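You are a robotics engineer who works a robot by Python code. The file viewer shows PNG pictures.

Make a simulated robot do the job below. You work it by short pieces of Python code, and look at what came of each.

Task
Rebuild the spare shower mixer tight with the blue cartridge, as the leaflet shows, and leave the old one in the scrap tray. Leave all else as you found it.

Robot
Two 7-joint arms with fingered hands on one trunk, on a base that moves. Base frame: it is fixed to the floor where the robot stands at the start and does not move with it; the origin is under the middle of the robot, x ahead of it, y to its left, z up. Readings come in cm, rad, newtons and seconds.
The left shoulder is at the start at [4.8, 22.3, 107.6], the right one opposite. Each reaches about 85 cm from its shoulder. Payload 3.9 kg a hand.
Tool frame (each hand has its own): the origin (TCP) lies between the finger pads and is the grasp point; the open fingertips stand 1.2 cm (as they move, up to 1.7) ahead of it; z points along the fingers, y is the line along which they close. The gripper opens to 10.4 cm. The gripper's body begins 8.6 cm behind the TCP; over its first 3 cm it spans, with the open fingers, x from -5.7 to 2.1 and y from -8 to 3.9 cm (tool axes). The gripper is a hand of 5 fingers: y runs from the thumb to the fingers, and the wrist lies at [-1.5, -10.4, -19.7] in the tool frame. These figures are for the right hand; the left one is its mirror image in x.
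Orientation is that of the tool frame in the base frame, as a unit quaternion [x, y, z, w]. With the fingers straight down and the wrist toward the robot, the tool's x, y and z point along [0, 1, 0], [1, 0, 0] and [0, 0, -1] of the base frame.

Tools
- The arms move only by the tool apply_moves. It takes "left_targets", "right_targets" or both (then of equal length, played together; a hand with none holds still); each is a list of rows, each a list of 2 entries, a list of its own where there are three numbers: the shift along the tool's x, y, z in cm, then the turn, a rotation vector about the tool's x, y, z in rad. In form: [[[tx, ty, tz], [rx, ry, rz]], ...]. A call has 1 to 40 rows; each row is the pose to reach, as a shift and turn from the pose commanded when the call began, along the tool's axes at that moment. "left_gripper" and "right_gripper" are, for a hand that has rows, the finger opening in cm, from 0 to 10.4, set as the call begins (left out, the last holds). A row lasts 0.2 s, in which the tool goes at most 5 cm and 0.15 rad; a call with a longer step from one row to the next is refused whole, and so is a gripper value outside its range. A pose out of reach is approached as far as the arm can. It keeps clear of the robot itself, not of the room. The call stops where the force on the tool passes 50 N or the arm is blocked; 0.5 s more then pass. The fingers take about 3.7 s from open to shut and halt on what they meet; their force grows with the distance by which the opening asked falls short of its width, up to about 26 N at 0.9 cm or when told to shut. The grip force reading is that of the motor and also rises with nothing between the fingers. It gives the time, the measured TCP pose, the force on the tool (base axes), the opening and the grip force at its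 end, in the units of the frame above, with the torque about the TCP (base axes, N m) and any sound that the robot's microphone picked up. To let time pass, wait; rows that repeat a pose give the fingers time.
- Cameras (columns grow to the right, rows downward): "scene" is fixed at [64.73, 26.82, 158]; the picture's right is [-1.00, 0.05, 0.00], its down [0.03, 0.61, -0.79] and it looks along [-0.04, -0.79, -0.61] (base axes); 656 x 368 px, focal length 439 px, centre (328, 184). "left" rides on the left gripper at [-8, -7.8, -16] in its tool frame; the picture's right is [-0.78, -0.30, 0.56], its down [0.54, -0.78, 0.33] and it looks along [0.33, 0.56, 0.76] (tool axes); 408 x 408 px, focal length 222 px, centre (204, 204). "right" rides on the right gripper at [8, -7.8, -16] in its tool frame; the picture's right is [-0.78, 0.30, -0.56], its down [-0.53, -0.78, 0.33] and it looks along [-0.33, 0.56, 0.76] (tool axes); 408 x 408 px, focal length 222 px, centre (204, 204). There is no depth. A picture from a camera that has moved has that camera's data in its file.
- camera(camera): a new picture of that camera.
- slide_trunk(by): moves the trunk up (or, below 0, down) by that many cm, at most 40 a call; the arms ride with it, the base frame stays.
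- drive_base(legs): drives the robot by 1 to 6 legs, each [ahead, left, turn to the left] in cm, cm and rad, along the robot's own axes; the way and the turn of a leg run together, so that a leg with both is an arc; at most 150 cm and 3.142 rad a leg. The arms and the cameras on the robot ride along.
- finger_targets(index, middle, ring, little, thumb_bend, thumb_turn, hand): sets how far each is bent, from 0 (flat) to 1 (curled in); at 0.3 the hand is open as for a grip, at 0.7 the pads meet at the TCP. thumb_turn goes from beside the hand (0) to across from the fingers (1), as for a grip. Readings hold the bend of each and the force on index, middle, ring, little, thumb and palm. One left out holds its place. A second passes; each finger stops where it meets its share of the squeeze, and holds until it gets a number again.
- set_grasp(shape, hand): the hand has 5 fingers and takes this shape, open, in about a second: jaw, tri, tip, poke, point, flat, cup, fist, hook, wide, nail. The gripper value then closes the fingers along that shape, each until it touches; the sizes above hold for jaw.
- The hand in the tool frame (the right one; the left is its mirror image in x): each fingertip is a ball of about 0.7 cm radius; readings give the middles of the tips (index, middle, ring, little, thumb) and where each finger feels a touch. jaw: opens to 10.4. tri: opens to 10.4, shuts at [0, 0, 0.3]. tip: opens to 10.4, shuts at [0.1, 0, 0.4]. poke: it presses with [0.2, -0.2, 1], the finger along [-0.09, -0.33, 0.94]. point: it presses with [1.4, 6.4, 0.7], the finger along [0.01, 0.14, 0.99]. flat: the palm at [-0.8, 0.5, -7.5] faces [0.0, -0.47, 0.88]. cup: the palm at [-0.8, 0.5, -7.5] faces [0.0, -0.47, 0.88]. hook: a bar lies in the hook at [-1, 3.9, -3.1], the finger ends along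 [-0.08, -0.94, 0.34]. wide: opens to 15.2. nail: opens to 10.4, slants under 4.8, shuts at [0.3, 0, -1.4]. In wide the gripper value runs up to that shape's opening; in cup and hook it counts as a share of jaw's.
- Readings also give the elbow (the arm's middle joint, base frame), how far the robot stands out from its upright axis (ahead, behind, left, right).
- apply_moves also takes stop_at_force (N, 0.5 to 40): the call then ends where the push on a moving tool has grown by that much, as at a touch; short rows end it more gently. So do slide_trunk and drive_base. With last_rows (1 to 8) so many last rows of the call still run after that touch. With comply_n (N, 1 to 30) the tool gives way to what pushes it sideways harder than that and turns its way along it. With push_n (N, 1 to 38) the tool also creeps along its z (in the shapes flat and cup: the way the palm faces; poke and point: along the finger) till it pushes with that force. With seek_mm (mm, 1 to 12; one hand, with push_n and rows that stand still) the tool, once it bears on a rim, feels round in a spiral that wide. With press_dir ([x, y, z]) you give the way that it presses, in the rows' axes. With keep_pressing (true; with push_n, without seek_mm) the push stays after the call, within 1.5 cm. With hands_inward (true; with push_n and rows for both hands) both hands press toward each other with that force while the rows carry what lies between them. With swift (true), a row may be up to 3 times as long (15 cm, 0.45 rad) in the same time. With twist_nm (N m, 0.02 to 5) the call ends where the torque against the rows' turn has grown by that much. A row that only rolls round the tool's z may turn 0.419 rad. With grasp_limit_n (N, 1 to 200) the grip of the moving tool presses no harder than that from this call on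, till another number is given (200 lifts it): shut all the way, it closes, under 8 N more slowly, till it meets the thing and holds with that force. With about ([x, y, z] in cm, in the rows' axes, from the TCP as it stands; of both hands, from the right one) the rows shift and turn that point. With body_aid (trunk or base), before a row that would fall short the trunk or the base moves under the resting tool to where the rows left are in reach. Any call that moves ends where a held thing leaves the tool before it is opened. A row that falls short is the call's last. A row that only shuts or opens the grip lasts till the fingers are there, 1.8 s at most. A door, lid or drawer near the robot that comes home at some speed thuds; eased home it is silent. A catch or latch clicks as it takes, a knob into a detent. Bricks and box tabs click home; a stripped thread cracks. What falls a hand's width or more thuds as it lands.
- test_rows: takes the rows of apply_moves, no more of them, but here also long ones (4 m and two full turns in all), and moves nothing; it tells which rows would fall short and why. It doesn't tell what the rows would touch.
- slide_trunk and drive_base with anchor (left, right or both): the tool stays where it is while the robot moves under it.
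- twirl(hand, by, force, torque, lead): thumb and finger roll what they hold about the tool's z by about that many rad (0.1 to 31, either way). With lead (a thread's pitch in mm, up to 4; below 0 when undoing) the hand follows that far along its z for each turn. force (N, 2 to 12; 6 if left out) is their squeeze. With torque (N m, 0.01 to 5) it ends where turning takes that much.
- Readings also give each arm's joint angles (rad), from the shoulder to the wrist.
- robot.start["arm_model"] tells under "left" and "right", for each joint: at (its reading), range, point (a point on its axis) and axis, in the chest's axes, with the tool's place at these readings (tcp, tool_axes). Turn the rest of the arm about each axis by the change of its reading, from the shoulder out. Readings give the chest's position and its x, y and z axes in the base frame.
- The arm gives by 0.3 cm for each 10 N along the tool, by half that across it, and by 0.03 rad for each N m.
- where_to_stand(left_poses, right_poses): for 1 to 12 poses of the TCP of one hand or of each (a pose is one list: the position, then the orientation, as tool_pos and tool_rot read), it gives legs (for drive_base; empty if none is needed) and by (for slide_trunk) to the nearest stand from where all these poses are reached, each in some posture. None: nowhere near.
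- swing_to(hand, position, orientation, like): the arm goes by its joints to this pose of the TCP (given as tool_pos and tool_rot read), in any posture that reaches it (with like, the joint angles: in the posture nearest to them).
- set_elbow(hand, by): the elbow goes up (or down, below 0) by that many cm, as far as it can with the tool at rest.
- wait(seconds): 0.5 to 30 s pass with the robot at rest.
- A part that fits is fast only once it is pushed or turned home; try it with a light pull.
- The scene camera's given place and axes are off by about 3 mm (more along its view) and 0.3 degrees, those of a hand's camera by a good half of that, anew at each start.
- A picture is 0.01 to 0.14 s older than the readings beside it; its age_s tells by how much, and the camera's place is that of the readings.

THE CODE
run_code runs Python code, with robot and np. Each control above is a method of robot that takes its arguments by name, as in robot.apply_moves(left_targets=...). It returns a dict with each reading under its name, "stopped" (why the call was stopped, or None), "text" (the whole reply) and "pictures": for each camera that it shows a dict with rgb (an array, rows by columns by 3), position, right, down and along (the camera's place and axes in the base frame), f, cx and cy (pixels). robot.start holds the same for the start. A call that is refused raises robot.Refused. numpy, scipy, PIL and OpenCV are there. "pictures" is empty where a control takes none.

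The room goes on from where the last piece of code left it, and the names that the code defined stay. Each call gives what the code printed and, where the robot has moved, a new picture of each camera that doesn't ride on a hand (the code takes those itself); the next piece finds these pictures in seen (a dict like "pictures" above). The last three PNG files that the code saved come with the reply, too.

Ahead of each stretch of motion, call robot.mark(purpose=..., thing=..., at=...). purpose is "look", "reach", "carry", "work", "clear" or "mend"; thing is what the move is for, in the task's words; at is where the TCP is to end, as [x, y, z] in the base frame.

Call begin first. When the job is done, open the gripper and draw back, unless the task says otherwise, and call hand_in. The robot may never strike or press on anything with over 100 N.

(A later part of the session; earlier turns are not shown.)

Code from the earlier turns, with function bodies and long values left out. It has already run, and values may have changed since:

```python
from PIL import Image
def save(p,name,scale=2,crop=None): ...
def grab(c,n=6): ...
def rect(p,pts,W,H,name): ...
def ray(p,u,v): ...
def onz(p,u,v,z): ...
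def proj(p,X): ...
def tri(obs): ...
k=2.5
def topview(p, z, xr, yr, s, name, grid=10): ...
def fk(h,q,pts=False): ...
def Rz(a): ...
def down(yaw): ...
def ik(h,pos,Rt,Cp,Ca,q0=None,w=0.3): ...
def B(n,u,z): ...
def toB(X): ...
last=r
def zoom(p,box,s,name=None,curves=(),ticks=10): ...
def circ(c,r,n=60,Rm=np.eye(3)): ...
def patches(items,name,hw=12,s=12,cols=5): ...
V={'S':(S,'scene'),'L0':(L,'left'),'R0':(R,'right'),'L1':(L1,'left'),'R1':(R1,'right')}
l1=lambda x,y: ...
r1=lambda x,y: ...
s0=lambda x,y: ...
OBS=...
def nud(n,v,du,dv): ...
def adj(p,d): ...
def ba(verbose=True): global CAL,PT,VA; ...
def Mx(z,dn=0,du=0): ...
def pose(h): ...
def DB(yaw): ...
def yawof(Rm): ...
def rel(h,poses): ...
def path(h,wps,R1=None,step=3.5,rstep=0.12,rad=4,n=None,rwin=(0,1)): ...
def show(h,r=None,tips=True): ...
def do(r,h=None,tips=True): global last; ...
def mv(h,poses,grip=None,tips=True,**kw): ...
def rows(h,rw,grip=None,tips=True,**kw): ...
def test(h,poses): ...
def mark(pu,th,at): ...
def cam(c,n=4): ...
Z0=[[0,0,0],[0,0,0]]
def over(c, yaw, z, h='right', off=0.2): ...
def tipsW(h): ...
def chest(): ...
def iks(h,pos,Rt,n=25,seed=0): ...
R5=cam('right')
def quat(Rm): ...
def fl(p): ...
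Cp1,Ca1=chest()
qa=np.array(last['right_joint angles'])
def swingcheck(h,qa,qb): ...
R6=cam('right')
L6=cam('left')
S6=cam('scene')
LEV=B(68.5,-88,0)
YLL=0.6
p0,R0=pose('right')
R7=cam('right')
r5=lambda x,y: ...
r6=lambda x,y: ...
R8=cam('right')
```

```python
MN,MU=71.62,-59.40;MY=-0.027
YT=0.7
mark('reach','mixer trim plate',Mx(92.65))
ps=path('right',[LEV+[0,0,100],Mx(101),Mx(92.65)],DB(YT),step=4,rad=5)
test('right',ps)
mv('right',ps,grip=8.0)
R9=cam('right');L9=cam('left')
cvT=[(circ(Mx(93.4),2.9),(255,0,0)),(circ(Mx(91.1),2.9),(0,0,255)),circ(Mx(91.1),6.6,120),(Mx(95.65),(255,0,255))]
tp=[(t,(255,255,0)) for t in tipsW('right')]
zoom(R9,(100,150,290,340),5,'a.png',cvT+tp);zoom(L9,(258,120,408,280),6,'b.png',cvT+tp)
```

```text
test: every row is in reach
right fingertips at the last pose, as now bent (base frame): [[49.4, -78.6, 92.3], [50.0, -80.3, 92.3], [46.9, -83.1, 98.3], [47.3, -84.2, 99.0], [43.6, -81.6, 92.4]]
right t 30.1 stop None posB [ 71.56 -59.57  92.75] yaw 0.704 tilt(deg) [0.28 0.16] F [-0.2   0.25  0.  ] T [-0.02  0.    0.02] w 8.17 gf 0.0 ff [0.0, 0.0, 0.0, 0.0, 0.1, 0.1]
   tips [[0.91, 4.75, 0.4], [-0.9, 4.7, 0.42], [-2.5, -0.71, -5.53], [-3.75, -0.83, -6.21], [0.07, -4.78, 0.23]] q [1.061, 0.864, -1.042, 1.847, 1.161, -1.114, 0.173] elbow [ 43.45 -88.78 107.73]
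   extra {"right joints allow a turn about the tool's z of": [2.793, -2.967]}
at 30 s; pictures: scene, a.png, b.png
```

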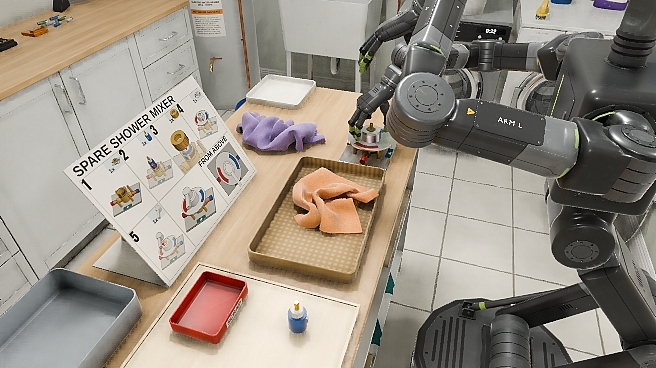

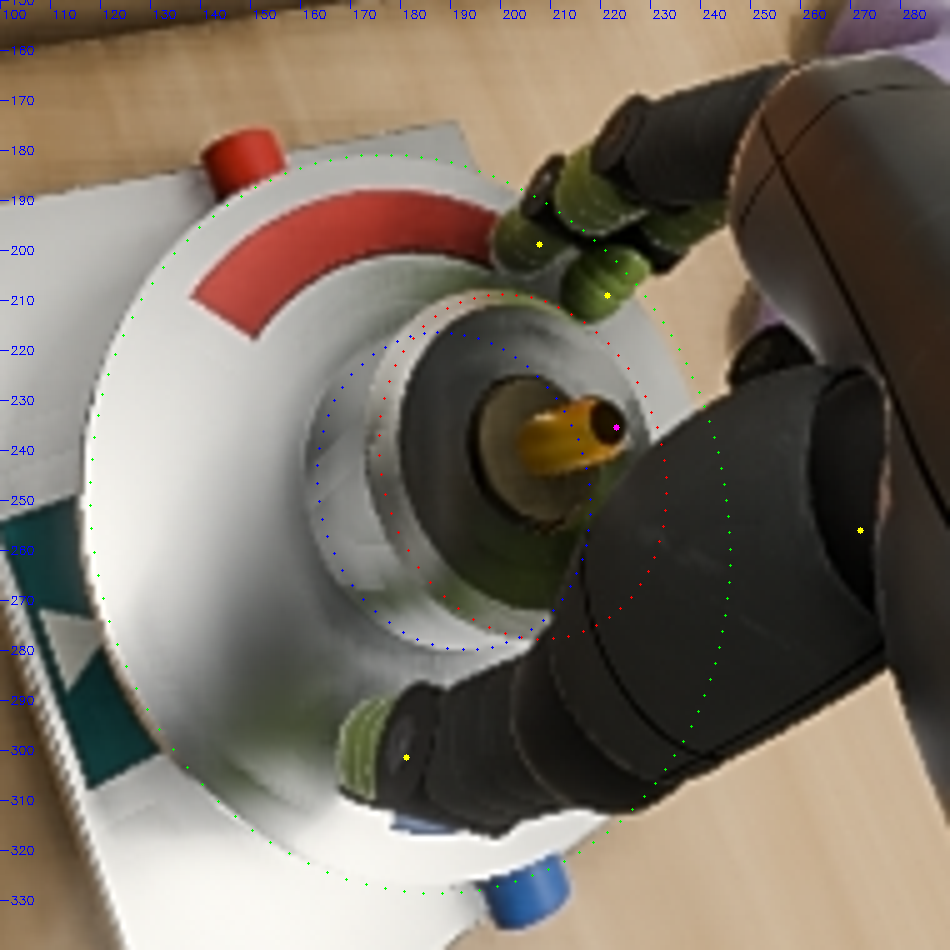

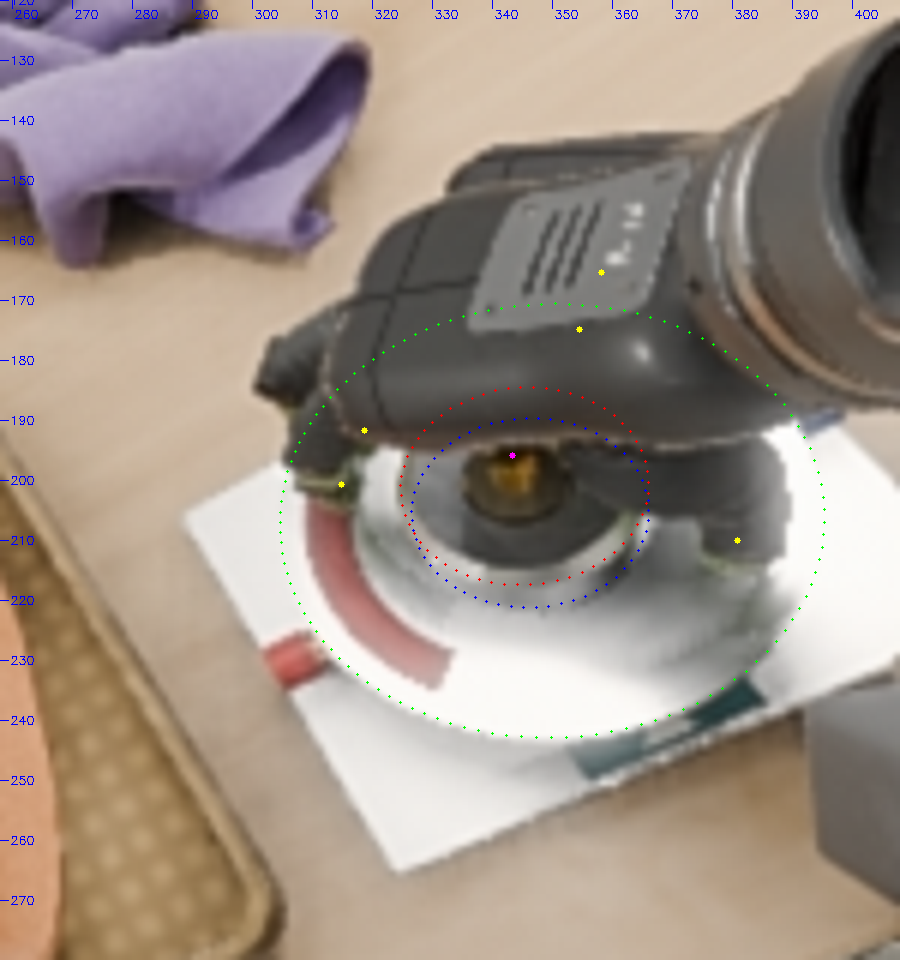

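```python
rows('right',[[[0.15,0.1,0.05],[0,0,0]]]*7,grip=0)
G_trim=pose('right');R10=cam('right')
mark('work','mixer trim plate',Mx(101))
p0,R0=pose('right')
mv('right',[(p0+[0,0,z],R0) for z in [0.2,0.4,0.6,0.8,1.0]],stop_at_force=20)
R11=cam('right');L11=cam('left')
Image.fromarray(np.hstack([zoom(R10,(100,160,270,330),4.5,None,cvT),zoom(R11,(100,160,270,330),4.5,None,cvT)])).save('a.png')
zoom(L11,(258,120,408,280),5,'b.png',cvT)
```

```text
right t 32.0 stop None posB [ 71.56 -59.27  92.68] yaw 0.704 tilt(deg) [0.28 0.16] F [1.16 0.32 0.5 ] T [-0.    0.01 -0.02] w 5.6 gf 22.8 ff [1.0, 0.8, 0.0, 0.0, 0.7, 0.0]
   tips [[0.89, 3.37, 0.44], [-0.9, 3.55, 0.43], [-2.5, -0.71, -5.53], [-3.75, -0.83, -6.21], [0.07, -3.61, 0.28]] q [1.059, 0.86, -1.042, 1.848, 1.155, -1.114, 0.178] elbow [ 43.43 -88.49 107.51]
   extra {'left_mean force': [0.05, 0.22, -0.02], 'right_mean force': [0.62, 0.05, 0.05], 'right_touch': [[0.62, 2.82, 0.34], [-0.66, 2.95, 0.41], None, None, [-0.01, -2.88, 0.34]], "right joints allow a turn about the tool's z of": [2.793, -2.967]}
right t 33.5 stop None posB [ 71.5  -59.36  93.56] yaw 0.702 tilt(deg) [0.28 0.16] F [-0.61  0.2  -2.1 ] T [-0.    0.01 -0.01] w 4.61 gf 26.2 ff [12.4, 13.2, 0.0, 0.0, 25.7, 0.0]
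   tips [[0.89, 3.14, 0.34], [-0.88, 3.4, 0.33], [-2.46, -0.56, -6.48], [-3.69, -0.56, -7.07], [-0.02, -3.31, 0.36]] q [1.075, 0.862, -1.035, 1.854, 1.169, -1.134, 0.182] elbow [ 43.71 -88.78 107.79]
   extra {'right_touch': [[0.79, 2.84, 0.36], [-0.71, 2.98, 0.38], None, None, [0.04, -2.99, 0.31]], "right joints allow a turn about the tool's z of": [2.793, -2.967], 'heard': 'pop'}
at 34 s; pictures: scene, a.png, b.png
```

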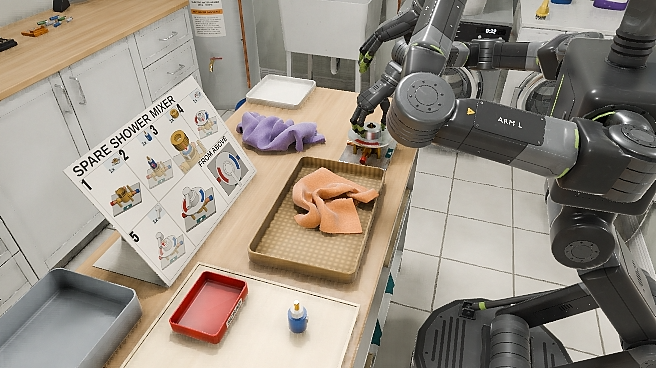

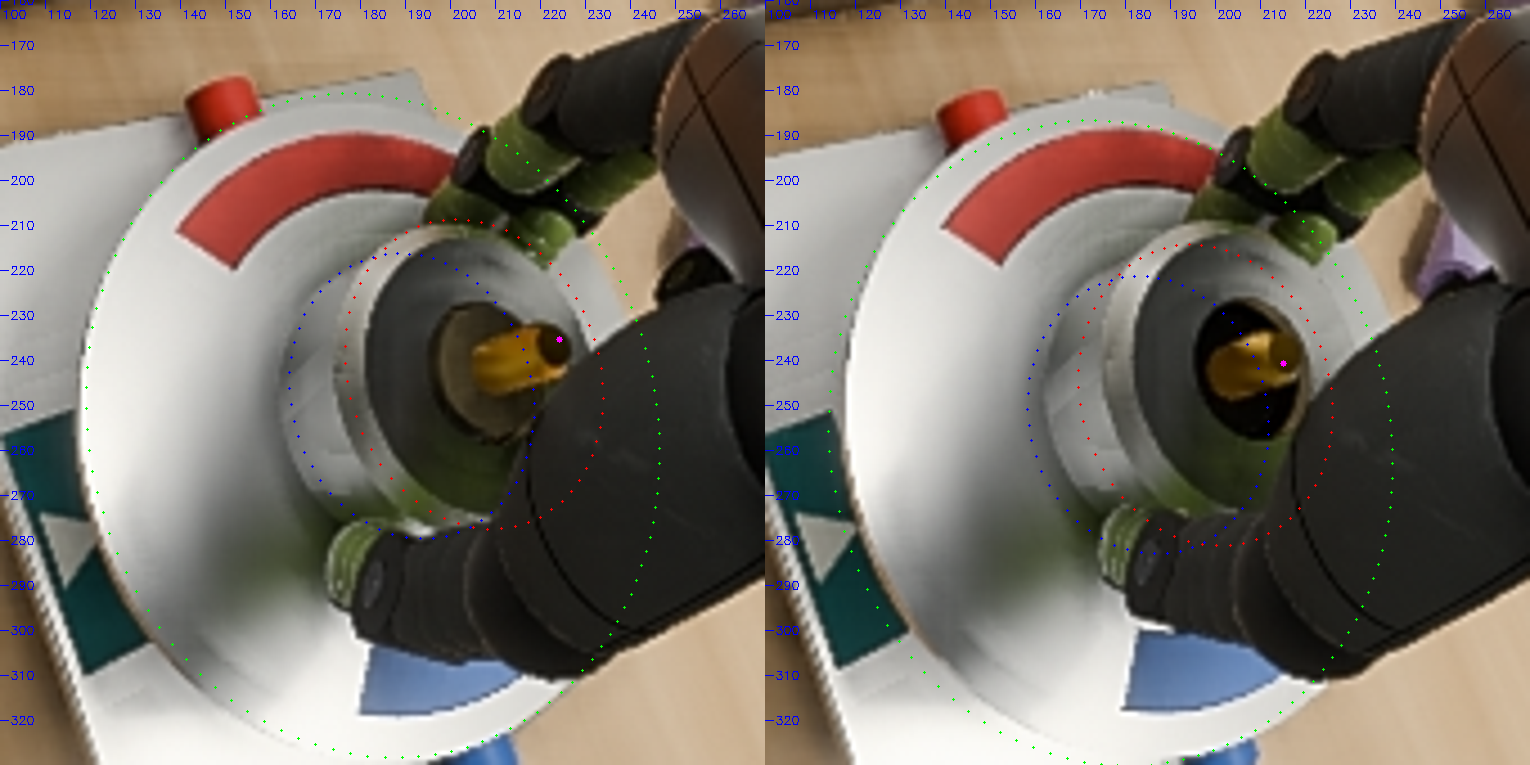

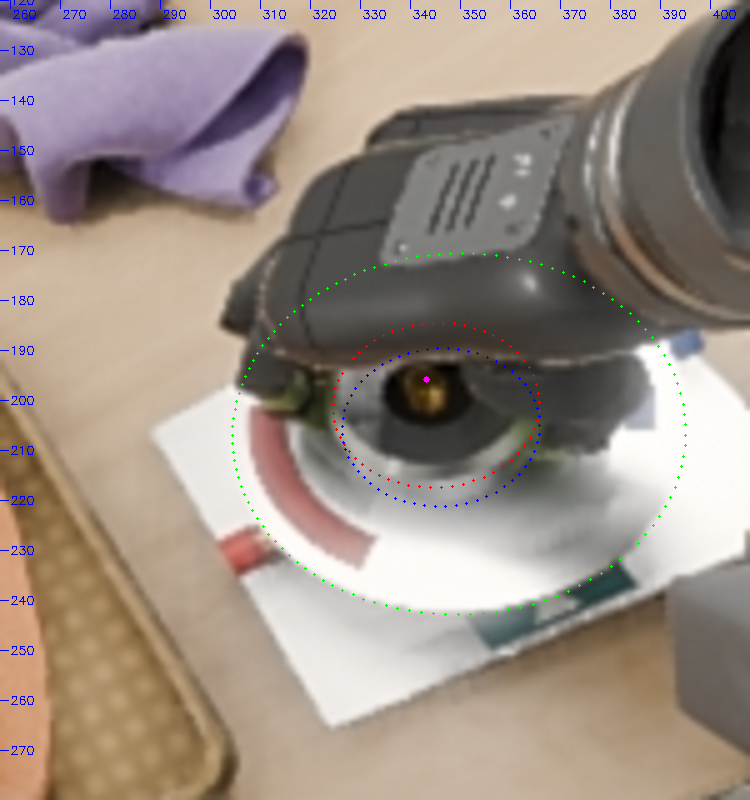

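```python
TRM=B(79,-78.5,0)
mark('carry','mixer trim plate',TRM+[0,0,88])
p0,R0=pose('right')
ps=path('right',[np.r_[p0[:2],102.5],TRM+[0,0,102.5],TRM+[0,0,90.3]],DB(YT),step=3,rad=3.5)
test('right',ps)
mv('right',ps)
R12=cam('right');L12=cam('left');S12=cam('scene')
p0,R0=pose('right')
mv('right',[(p0-[0,0,0.3*i],R0) for i in range(1,11)],stop_at_force=3)
R13=cam('right')
zoom(R13,(0,0,408,408),2.5,'a.png',ticks=0)
Image.fromarray(np.hstack([zoom(L12,(298,155,398,255),8,None),zoom(S12,(335,110,399,174),12.5,None)])).save('b.png')
```

```text
test: every row is in reach
right fingertips at the last pose, as now bent (base frame): [[49.9, -99.0, 90.0], [50.7, -100.6, 90.0], [47.5, -103.4, 96.9], [47.8, -104.6, 97.4], [44.1, -102.0, 90.1]]
right t 37.4 stop None posB [ 79.01 -78.49  90.26] yaw 0.695 tilt(deg) [-0.2 -0.3] F [ 0.57  1.06 -0.8 ] T [-0.01  0.01  0.01] w 4.61 gf 26.2 ff [12.5, 13.0, 0.0, 0.1, 25.5, 0.0]
   tips [[0.89, 3.14, 0.34], [-0.88, 3.4, 0.33], [-2.44, -0.38, -6.56], [-3.65, -0.58, -7.11], [-0.02, -3.31, 0.36]] q [1.033, 0.935, -0.888, 1.272, 1.517, -1.093, -0.559] elbow [ 41.38 -90.34 108.16]
   extra {'right_touch': [[0.86, 2.9, 0.39], [-0.72, 3.03, 0.46], None, None, [0.08, -2.9, 0.35]], "right joints allow a turn about the tool's z of": [3.142, -0.873]}
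right t 40.0 stop stopped in row 10 (right hand): the force on the tool changed by as much as was asked; the commanded pose now lies on the row's line, as far along as the tool got posB [ 79.07 -78.47  88.03] yaw 0.696 tilt(deg) [-0.2 -0.3] F [ 0.11  0.57 -1.1 ] T [-0.01  0.01  0.  ] w 4.61 gf 25.8 ff [12.8, 13.3, 0.0, 0.1, 25.7, 0.1]
   tips [[1.07, 3.2, 0.42], [-0.88, 3.4, 0.33], [-2.44, -0.38, -6.56], [-3.65, -0.58, -7.11], [0.02, -3.36, 0.27]] q [0.993, 0.92, -0.887, 1.248, 1.513, -1.054, -0.588] elbow [ 41.57 -90.13 107.41]
   extra {'right_touch': [[0.78, 2.81, 0.42], [-0.75, 3.1, 0.43], None, None, [0.03, -2.88, 0.26]], "right joints allow a turn about the tool's z of": [2.967, -0.873], 'stopped in row 10 (right hand)': "the force on the tool changed by as much as was asked; the commanded pose now lies on the row's line, as far along as the tool got"}
at 40 s; pictures: scene, a.png, b.png
```

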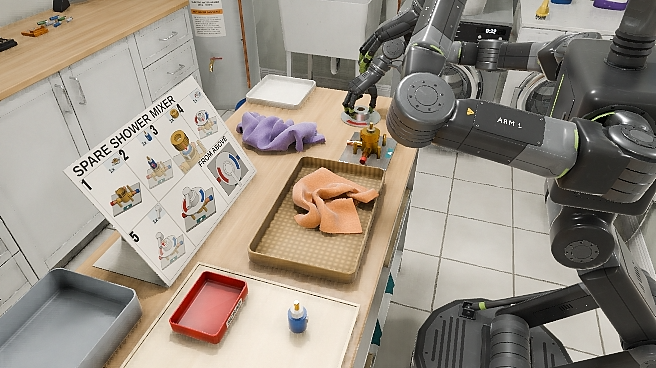

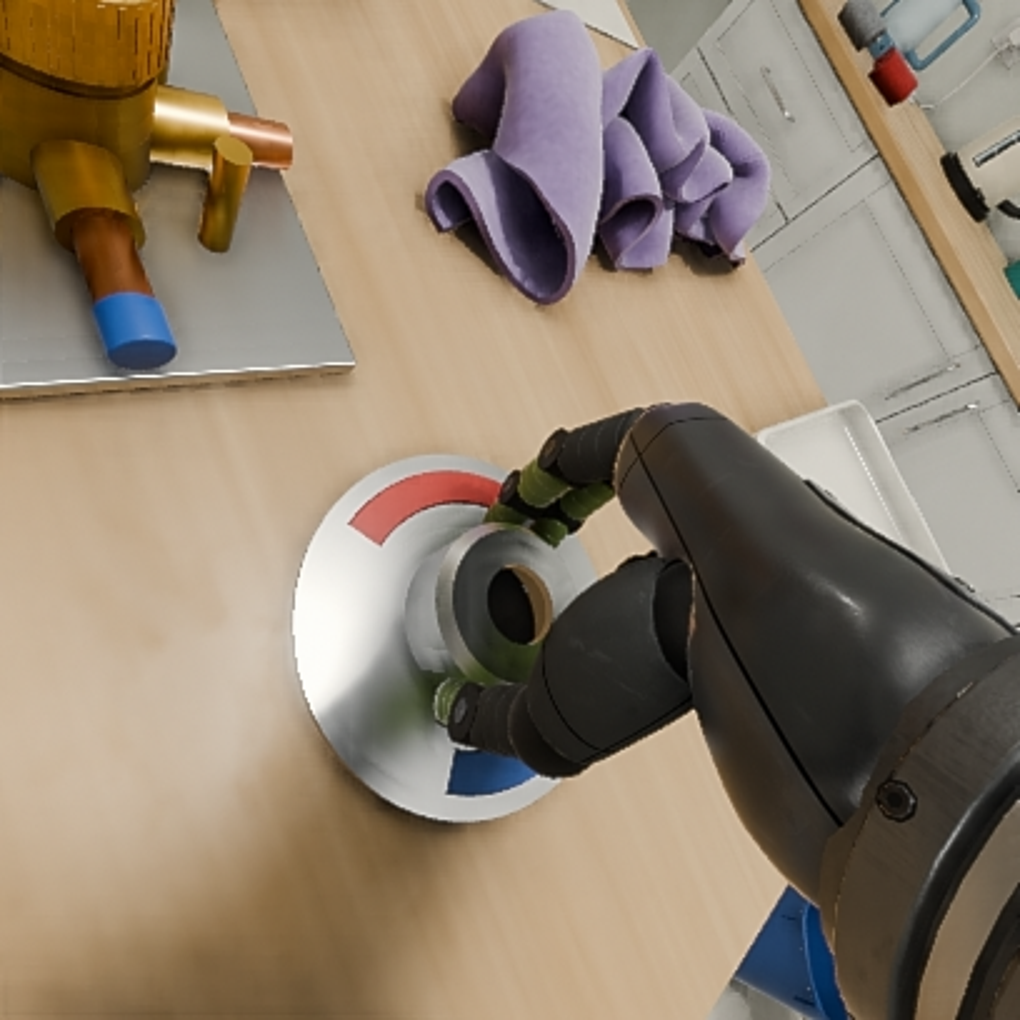

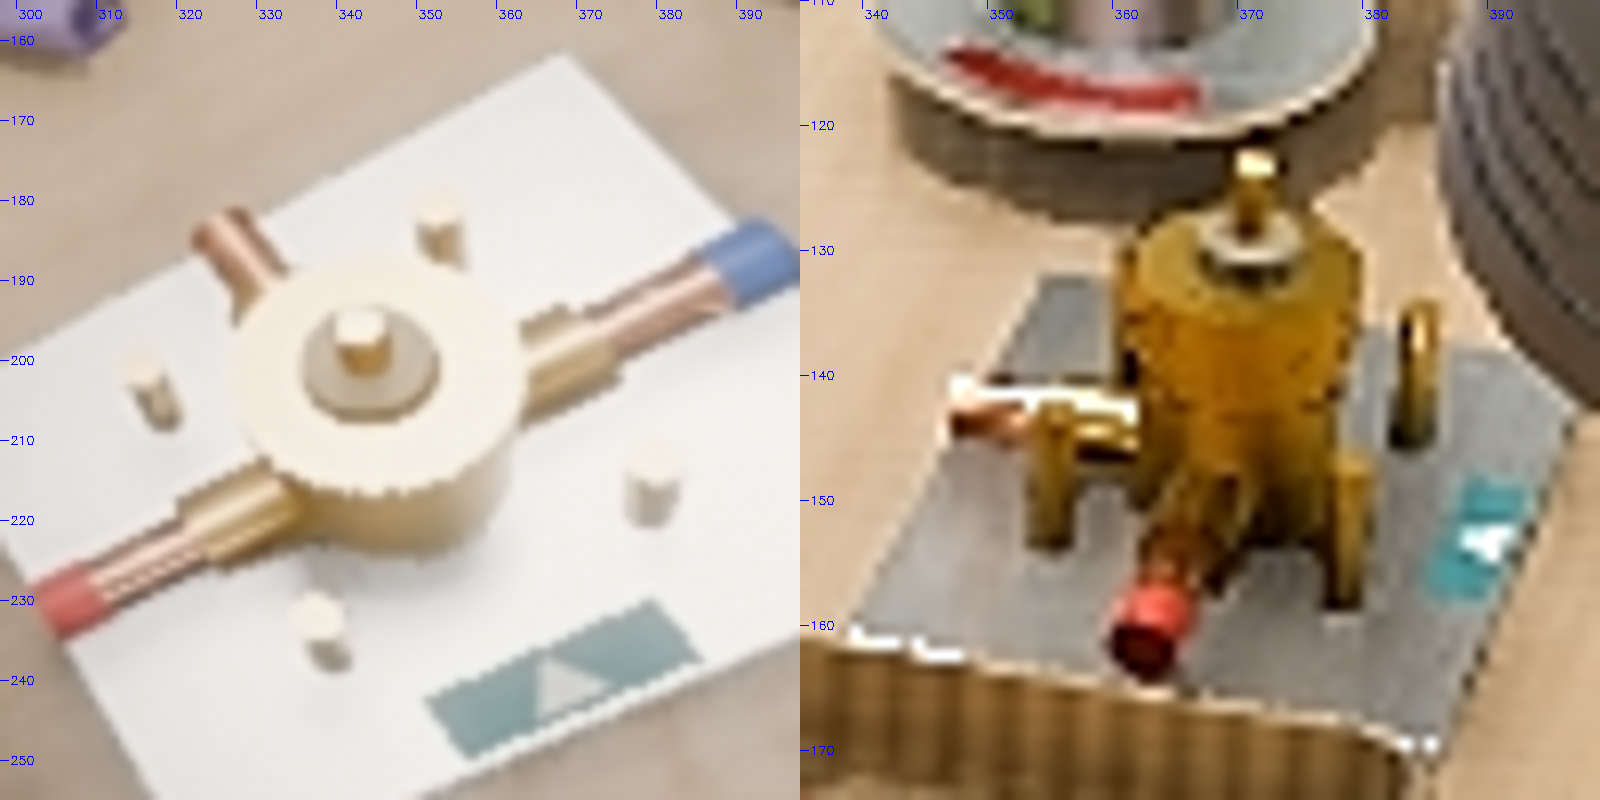

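```python
posts=[Mx(90.8,5.2*np.cos(a+MY),5.2*np.sin(a+MY)) for a in np.pi/4+np.arange(4)*np.pi/2]
cvN=[(circ(Mx(92.9),2.6),(255,0,0)),(circ(Mx(90.4),2.6),(0,0,255)),circ(Mx(93.7),1.2,30),(Mx(95.65),(255,0,255))]+[circ(p,0.5,12) for p in posts]
Image.fromarray(np.hstack([zoom(L12,(298,155,398,255),8,None,cvN),zoom(S12,(335,110,399,174),12.5,None,cvN)])).save('b.png')
zoom(R12,(0,0,150,170),6,'a.png',cvN)
Cp1,Ca1=chest();q=np.array([1.06,0.86,-1.04,1.85,1.16,-1.11,0.17])
for ys in [np.arange(0.7,-0.9,-0.3),np.arange(0.7,3,0.3)]:
    qq=q
    for y in ys:
        qq,e,mg,el=ik('right',Mx(92.3),DB(y),Cp1,Ca1,q0=qq,w=0.1);print('%.1f'%y,qq,'%.2f %.2f'%(e,mg),toB(el))
```

```text
0.7 [ 1.16  0.89 -1.18  1.84  1.19 -1.04  0.21] 0.00 0.68 [ 43.9  -89.26 109.48]
0.4 [ 1.2   0.88 -1.27  1.92  0.95 -1.12  0.67] 0.00 0.59 [ 44.44 -89.05 110.2 ]
0.1 [ 1.31  0.84 -1.41  1.96  0.8  -1.26  1.09] 0.00 0.55 [ 46.05 -88.07 111.79]
-0.2 [ 1.44  0.76 -1.57  1.96  0.77 -1.42  1.47] 0.00 0.55 [ 48.35 -86.21 114.21]
-0.5 [ 1.58  0.66 -1.74  1.91  0.86 -1.55  1.83] 0.00 0.46 [ 50.77 -83.46 117.33]
-0.8 [ 1.69  0.54 -1.89  1.82  1.02 -1.63  2.13] 0.00 0.38 [ 52.72 -80.11 120.34]
0.7 [ 1.16  0.89 -1.18  1.84  1.19 -1.04  0.21] 0.00 0.68 [ 43.9  -89.26 109.48]
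1.0 [ 1.14  0.86 -1.13  1.72  1.44 -1.06 -0.26] 0.00 0.80 [ 44.38 -88.67 109.02]
1.3 [ 1.17  0.8  -1.12  1.58  1.66 -1.17 -0.67] 0.00 0.84 [ 45.73 -87.38 108.95]
1.6 [ 1.23  0.73 -1.17  1.42  1.82 -1.31 -1.03] 0.00 0.70 [ 47.69 -85.63 109.76]
1.9 [ 1.32  0.65 -1.28  1.26  1.95 -1.46 -1.36] 0.00 0.55 [ 49.88 -83.41 111.28]
2.2 [ 1.41  0.56 -1.41  1.11  2.04 -1.61 -1.66] 0.00 0.40 [ 51.99 -80.69 113.05]
2.5 [ 1.48  0.45 -1.54  0.97  2.09 -1.74 -1.95] 0.00 0.26 [ 53.73 -77.62 114.7 ]
2.8 [ 1.54  0.36 -1.67  0.88  2.1  -1.86 -2.24] 0.00 0.15 [ 54.95 -74.61 116.01]
at 40 s; pictures: b.png, a.png
```

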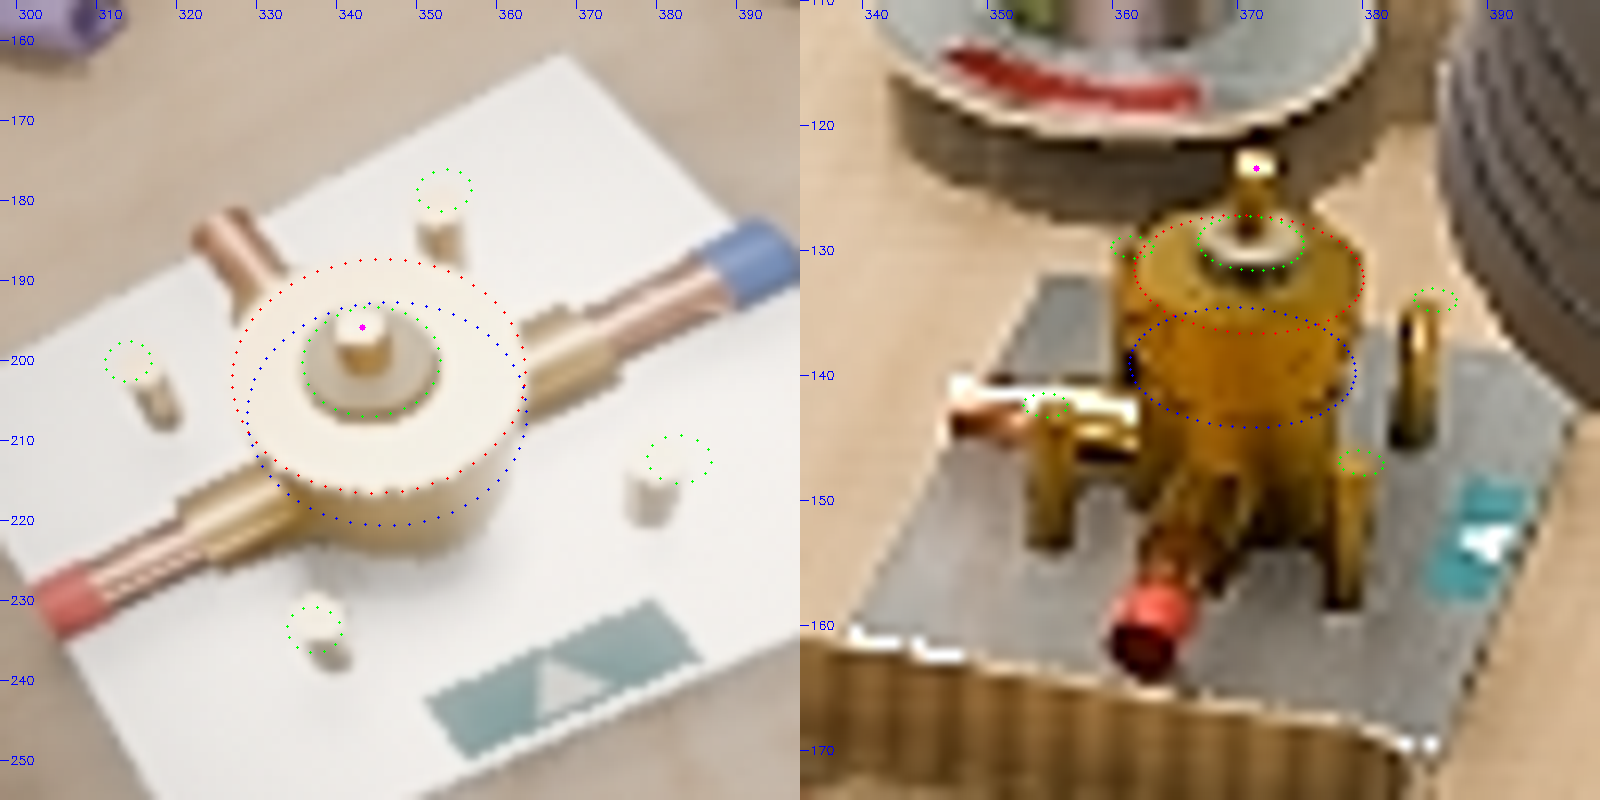

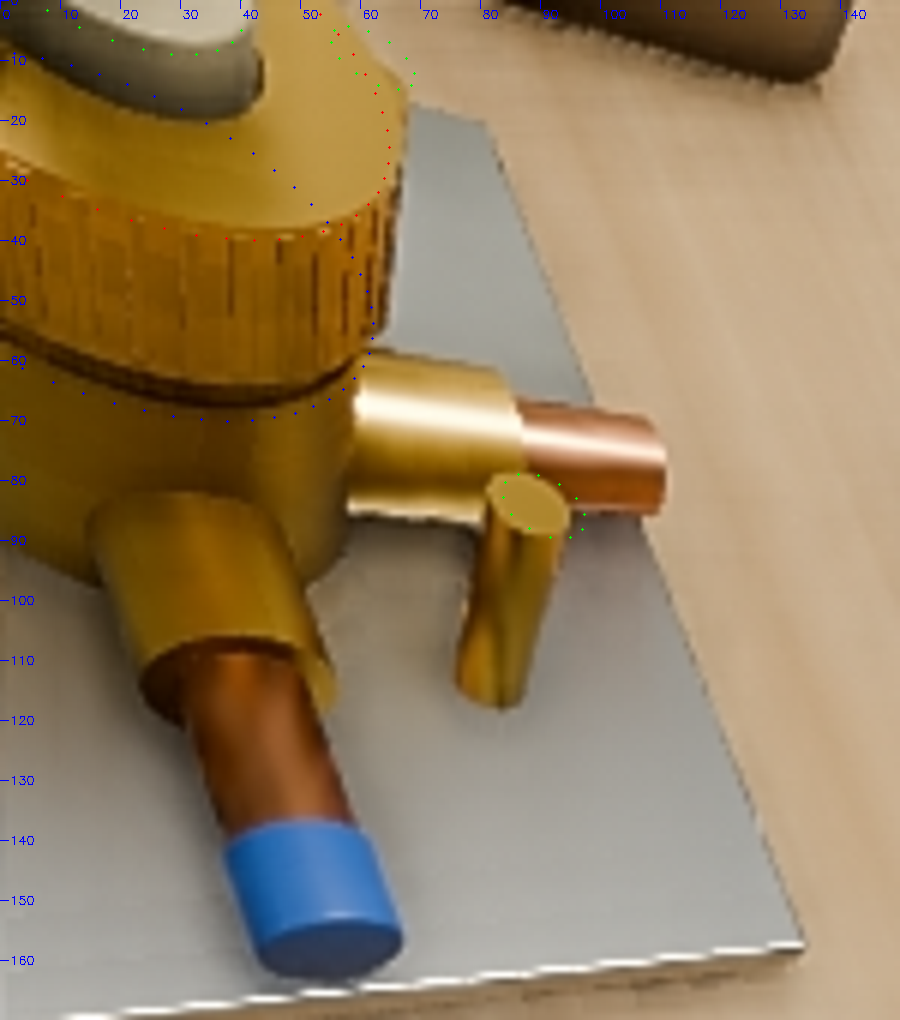

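```python
PL_trim=pose('right')
mark('clear','mixer trim plate',TRM+[0,0,95])
rows('right',[Z0],grip=7.2)
R14=cam('right')
mark('reach','mixer nut',Mx(92.4))
Y0=-0.2
ps=path('right',[TRM+[0,0,100],Mx(101),Mx(92.4)],DB(Y0),step=4,rad=5,rwin=(0.1,0.92))
test('right',ps+[(Mx(92.4),DB(y)) for y in np.arange(0.1,2.3,0.3)])
mv('right',ps)
R15=cam('right');L15=cam('left')
posts=[Mx(90.75,4.95*np.cos(a+MY),4.95*np.sin(a+MY)) for a in np.pi/4+np.arange(4)*np.pi/2]
cvN=[(circ(Mx(93.0),2.6),(255,0,0)),(circ(Mx(90.9),2.6),(0,0,255)),circ(Mx(93.7),1.2,30),(Mx(95.65),(255,0,255))]+[circ(p,0.5,12) for p in posts]
tp=[(t,(255,255,0)) for t in tipsW('right')]
zoom(R15,(120,170,280,330),6,'a.png',cvN+tp);zoom(L15,(0,0,408,408),2,'b.png',ticks=0)
```

```text
right t 41.5 stop None posB [ 79.06 -78.48  88.05] yaw 0.694 tilt(deg) [-0.2 -0.3] F [0.09 0.03 1.1 ] T [0.   0.   0.03] w 7.34 gf 0.0 ff [0.0, 0.1, 0.1, 0.1, 0.0, 0.0]
   tips [[0.9, 4.3, 0.41], [-0.87, 4.44, 0.37], [-2.5, -0.69, -5.7], [-3.79, -0.75, -6.35], [0.05, -4.49, 0.23]] q [0.993, 0.922, -0.887, 1.248, 1.513, -1.052, -0.588] elbow [ 41.57 -90.13 107.41]
   extra {'left_mean force': [0.12, -0.14, -0.09], 'right_mean force': [-0.05, -0.1, -0.1], "right joints allow a turn about the tool's z of": [2.967, -0.873]}
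test: every row is in reach
right fingertips at the last pose, as now bent (base frame): [[44.6, -76.5, 91.9], [46.3, -75.9, 91.9], [49.3, -80.4, 98.0], [50.4, -80.1, 98.6], [47.9, -84.7, 92.0]]
right t 44.3 stop None posB [ 71.44 -59.46  92.33] yaw -0.193 tilt(deg) [-0.09  0.07] F [-0.82 -0.09  0.6 ] T [-0.02 -0.02  0.01] w 7.3 gf 0.1 ff [0.1, 0.1, 0.1, 0.0, 0.0, 0.0]
   tips [[0.9, 4.3, 0.41], [-0.87, 4.44, 0.37], [-2.49, -0.73, -5.54], [-3.57, -0.8, -6.23], [0.03, -4.48, 0.36]] q [1.082, 0.71, -1.127, 1.976, 0.614, -1.611, 1.248] elbow [ 46.84 -84.8  105.97]
   extra {"right joints allow a turn about the tool's z of": [1.92, -3.84]}
at 44 s; pictures: scene, a.png, b.png
```

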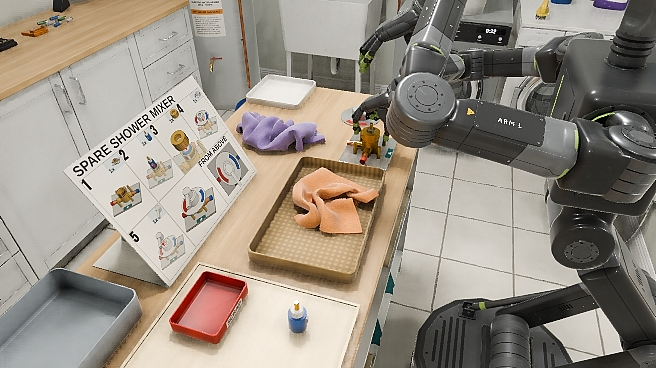

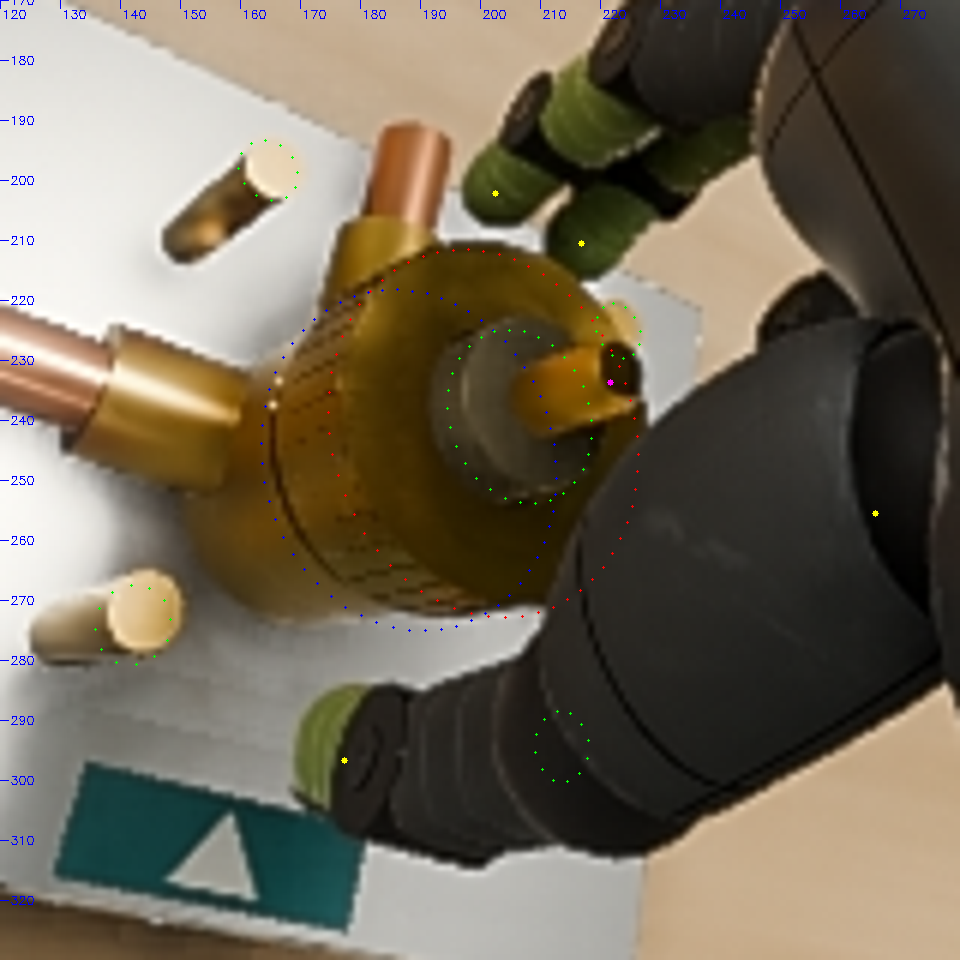

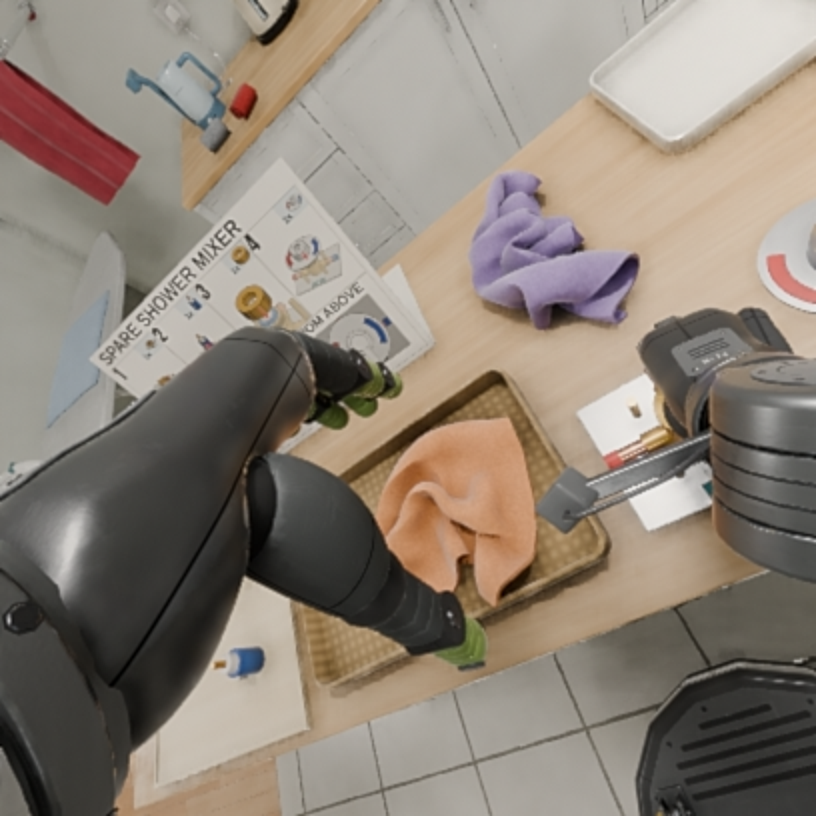

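```python
rows('right',[[[0.02,0.15,0],[0,0,0]]]*8,grip=0)
G_nut=pose('right');R16=cam('right')
mark('work','mixer nut',Mx(92.4))
rows('right',[[[0,0,0],[0,0,-a]] for a in [0.03,0.06,0.10]],twist_nm=2.0)
R17=cam('right')
Image.fromarray(np.hstack([zoom(R16,(120,170,270,330),5,None,cvN),zoom(R17,(120,170,270,330),5,None,cvN)])).save('a.png')
```

```text
right t 46.4 stop None posB [ 71.55 -59.58  92.37] yaw -0.193 tilt(deg) [0. 0.] F [ 1.23 -1.04  0.4 ] T [ 0.04 -0.01  0.03] w 3.92 gf 25.9 ff [13.9, 12.9, 0.1, 0.0, 25.3, 0.0]
   tips [[0.88, 2.86, 0.34], [-0.93, 2.84, 0.44], [-2.44, -0.71, -6.19], [-3.57, -0.8, -6.73], [0.03, -3.0, 0.37]] q [1.082, 0.71, -1.126, 1.97, 0.613, -1.606, 1.243] elbow [ 46.84 -84.8  105.97]
   extra {'left_mean force': [-0.02, -0.2, 0.04], 'right_mean force': [0.58, -0.5, -0.23], 'right_touch': [[0.81, 2.47, 0.44], [-0.74, 2.42, 0.37], None, None, [0.06, -2.63, 0.35]], "right joints allow a turn about the tool's z of": [1.92, -3.84]}
right t 47.5 stop None posB [ 71.56 -59.61  92.39] yaw -0.103 tilt(deg) [-0.02  0.16] F [ 2.5  -2.17 -0.9 ] T [ 0.02 -0.03 -0.03] w 3.91 gf 25.9 ff [14.7, 13.4, 0.0, 0.0, 25.1, 0.0]
   tips [[0.88, 2.86, 0.34], [-0.93, 2.84, 0.44], [-2.52, -0.48, -6.59], [-3.72, -0.57, -7.21], [0.08, -3.0, 0.32]] q [1.08, 0.737, -1.121, 1.976, 0.646, -1.538, 1.157] elbow [ 46.26 -85.53 106.57]
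   extra {'right_touch': [[0.77, 2.5, 0.42], [-0.77, 2.34, 0.32], None, None, [0.13, -2.57, 0.37]], "right joints allow a turn about the tool's z of": [1.92, -3.84]}
at 48 s; pictures: scene, a.png
```

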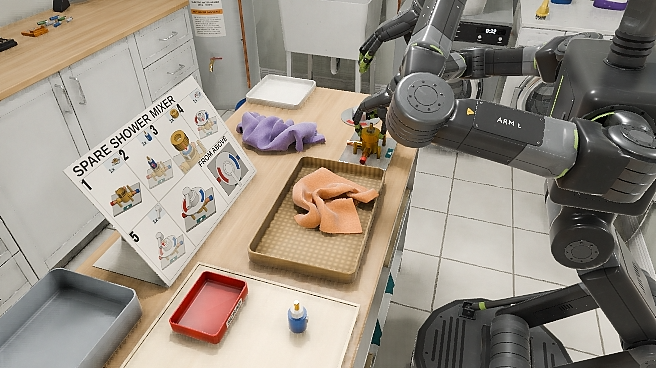

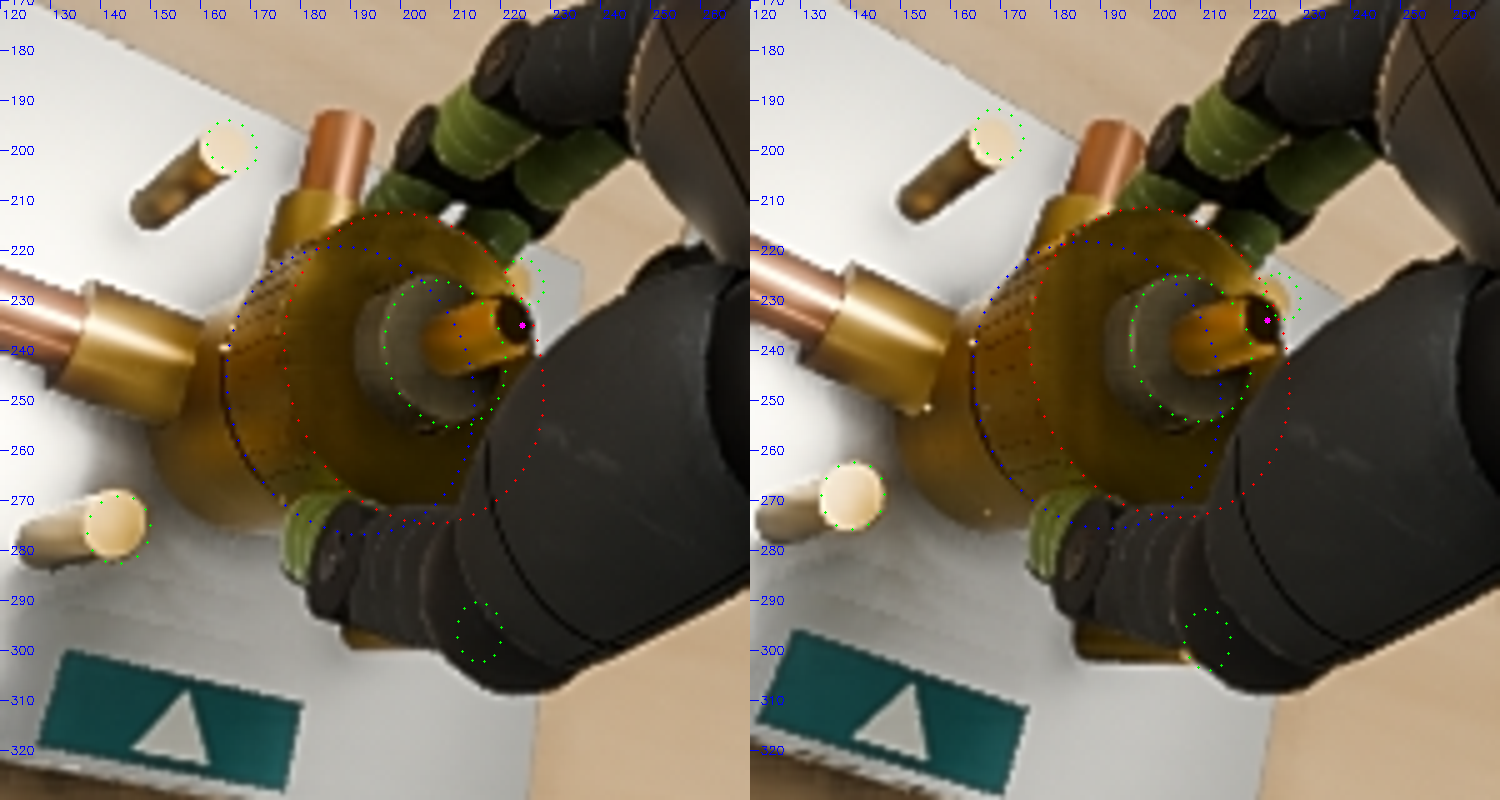

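```python
def ease(n,a=.2):
    t=np.arange(1,n+1)/n;vm=1/(1-a)
    return np.where(t<a,vm*t*t/(2*a),np.where(t>1-a,1-vm*(1-t)**2/(2*a),vm*(t-a/2)))
def roll(h,dyaw,dz=0,dxy=(0,0),rs=0.36,grip=None,**kw):
    n=max(2,int(np.ceil(1.25*abs(dyaw)/rs)))
    rw=[[[float(dxy[0]*e),float(dxy[1]*e),float(-dz*e)],[0,0,float(-dyaw*e)]] for e in ease(n)]
    return rows(h,rw,grip=grip,**kw)
undone=0.09
y0=yawof(pose('right')[1])[0]
roll('right',2.2,dz=0.15,dxy=(-0.04,0.04),rs=0.3,twist_nm=1.0)
undone+=yawof(pose('right')[1])[0]-y0;print(undone)
R18=cam('right')
zoom(R18,(120,170,280,330),6,'a.png',cvN)
```

```text
right t 49.9 stop None posB [ 71.7  -59.51  92.48] yaw 2.108 tilt(deg) [ 0.31 -0.11] F [ 1.04  1.23 -4.2 ] T [-0.1  -0.04 -0.08] w 3.81 gf 26.2 ff [12.7, 12.9, 0.1, 0.0, 24.3, 0.0]
   tips [[0.88, 2.86, 0.34], [-0.93, 2.84, 0.44], [-2.49, -0.35, -6.62], [-3.72, -0.57, -7.21], [-0.13, -3.03, 0.28]] q [1.253, 0.56, -1.107, 1.168, 1.843, -1.679, -1.517] elbow [ 51.01 -80.64 109.21]
   extra {'right_touch': [[0.78, 2.58, 0.42], [-0.84, 2.4, 0.35], None, None, [0.0, -2.65, 0.27]], "right joints allow a turn about the tool's z of": [4.189, -1.571]}
2.3006056590342436
at 50 s; pictures: scene, a.png
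```

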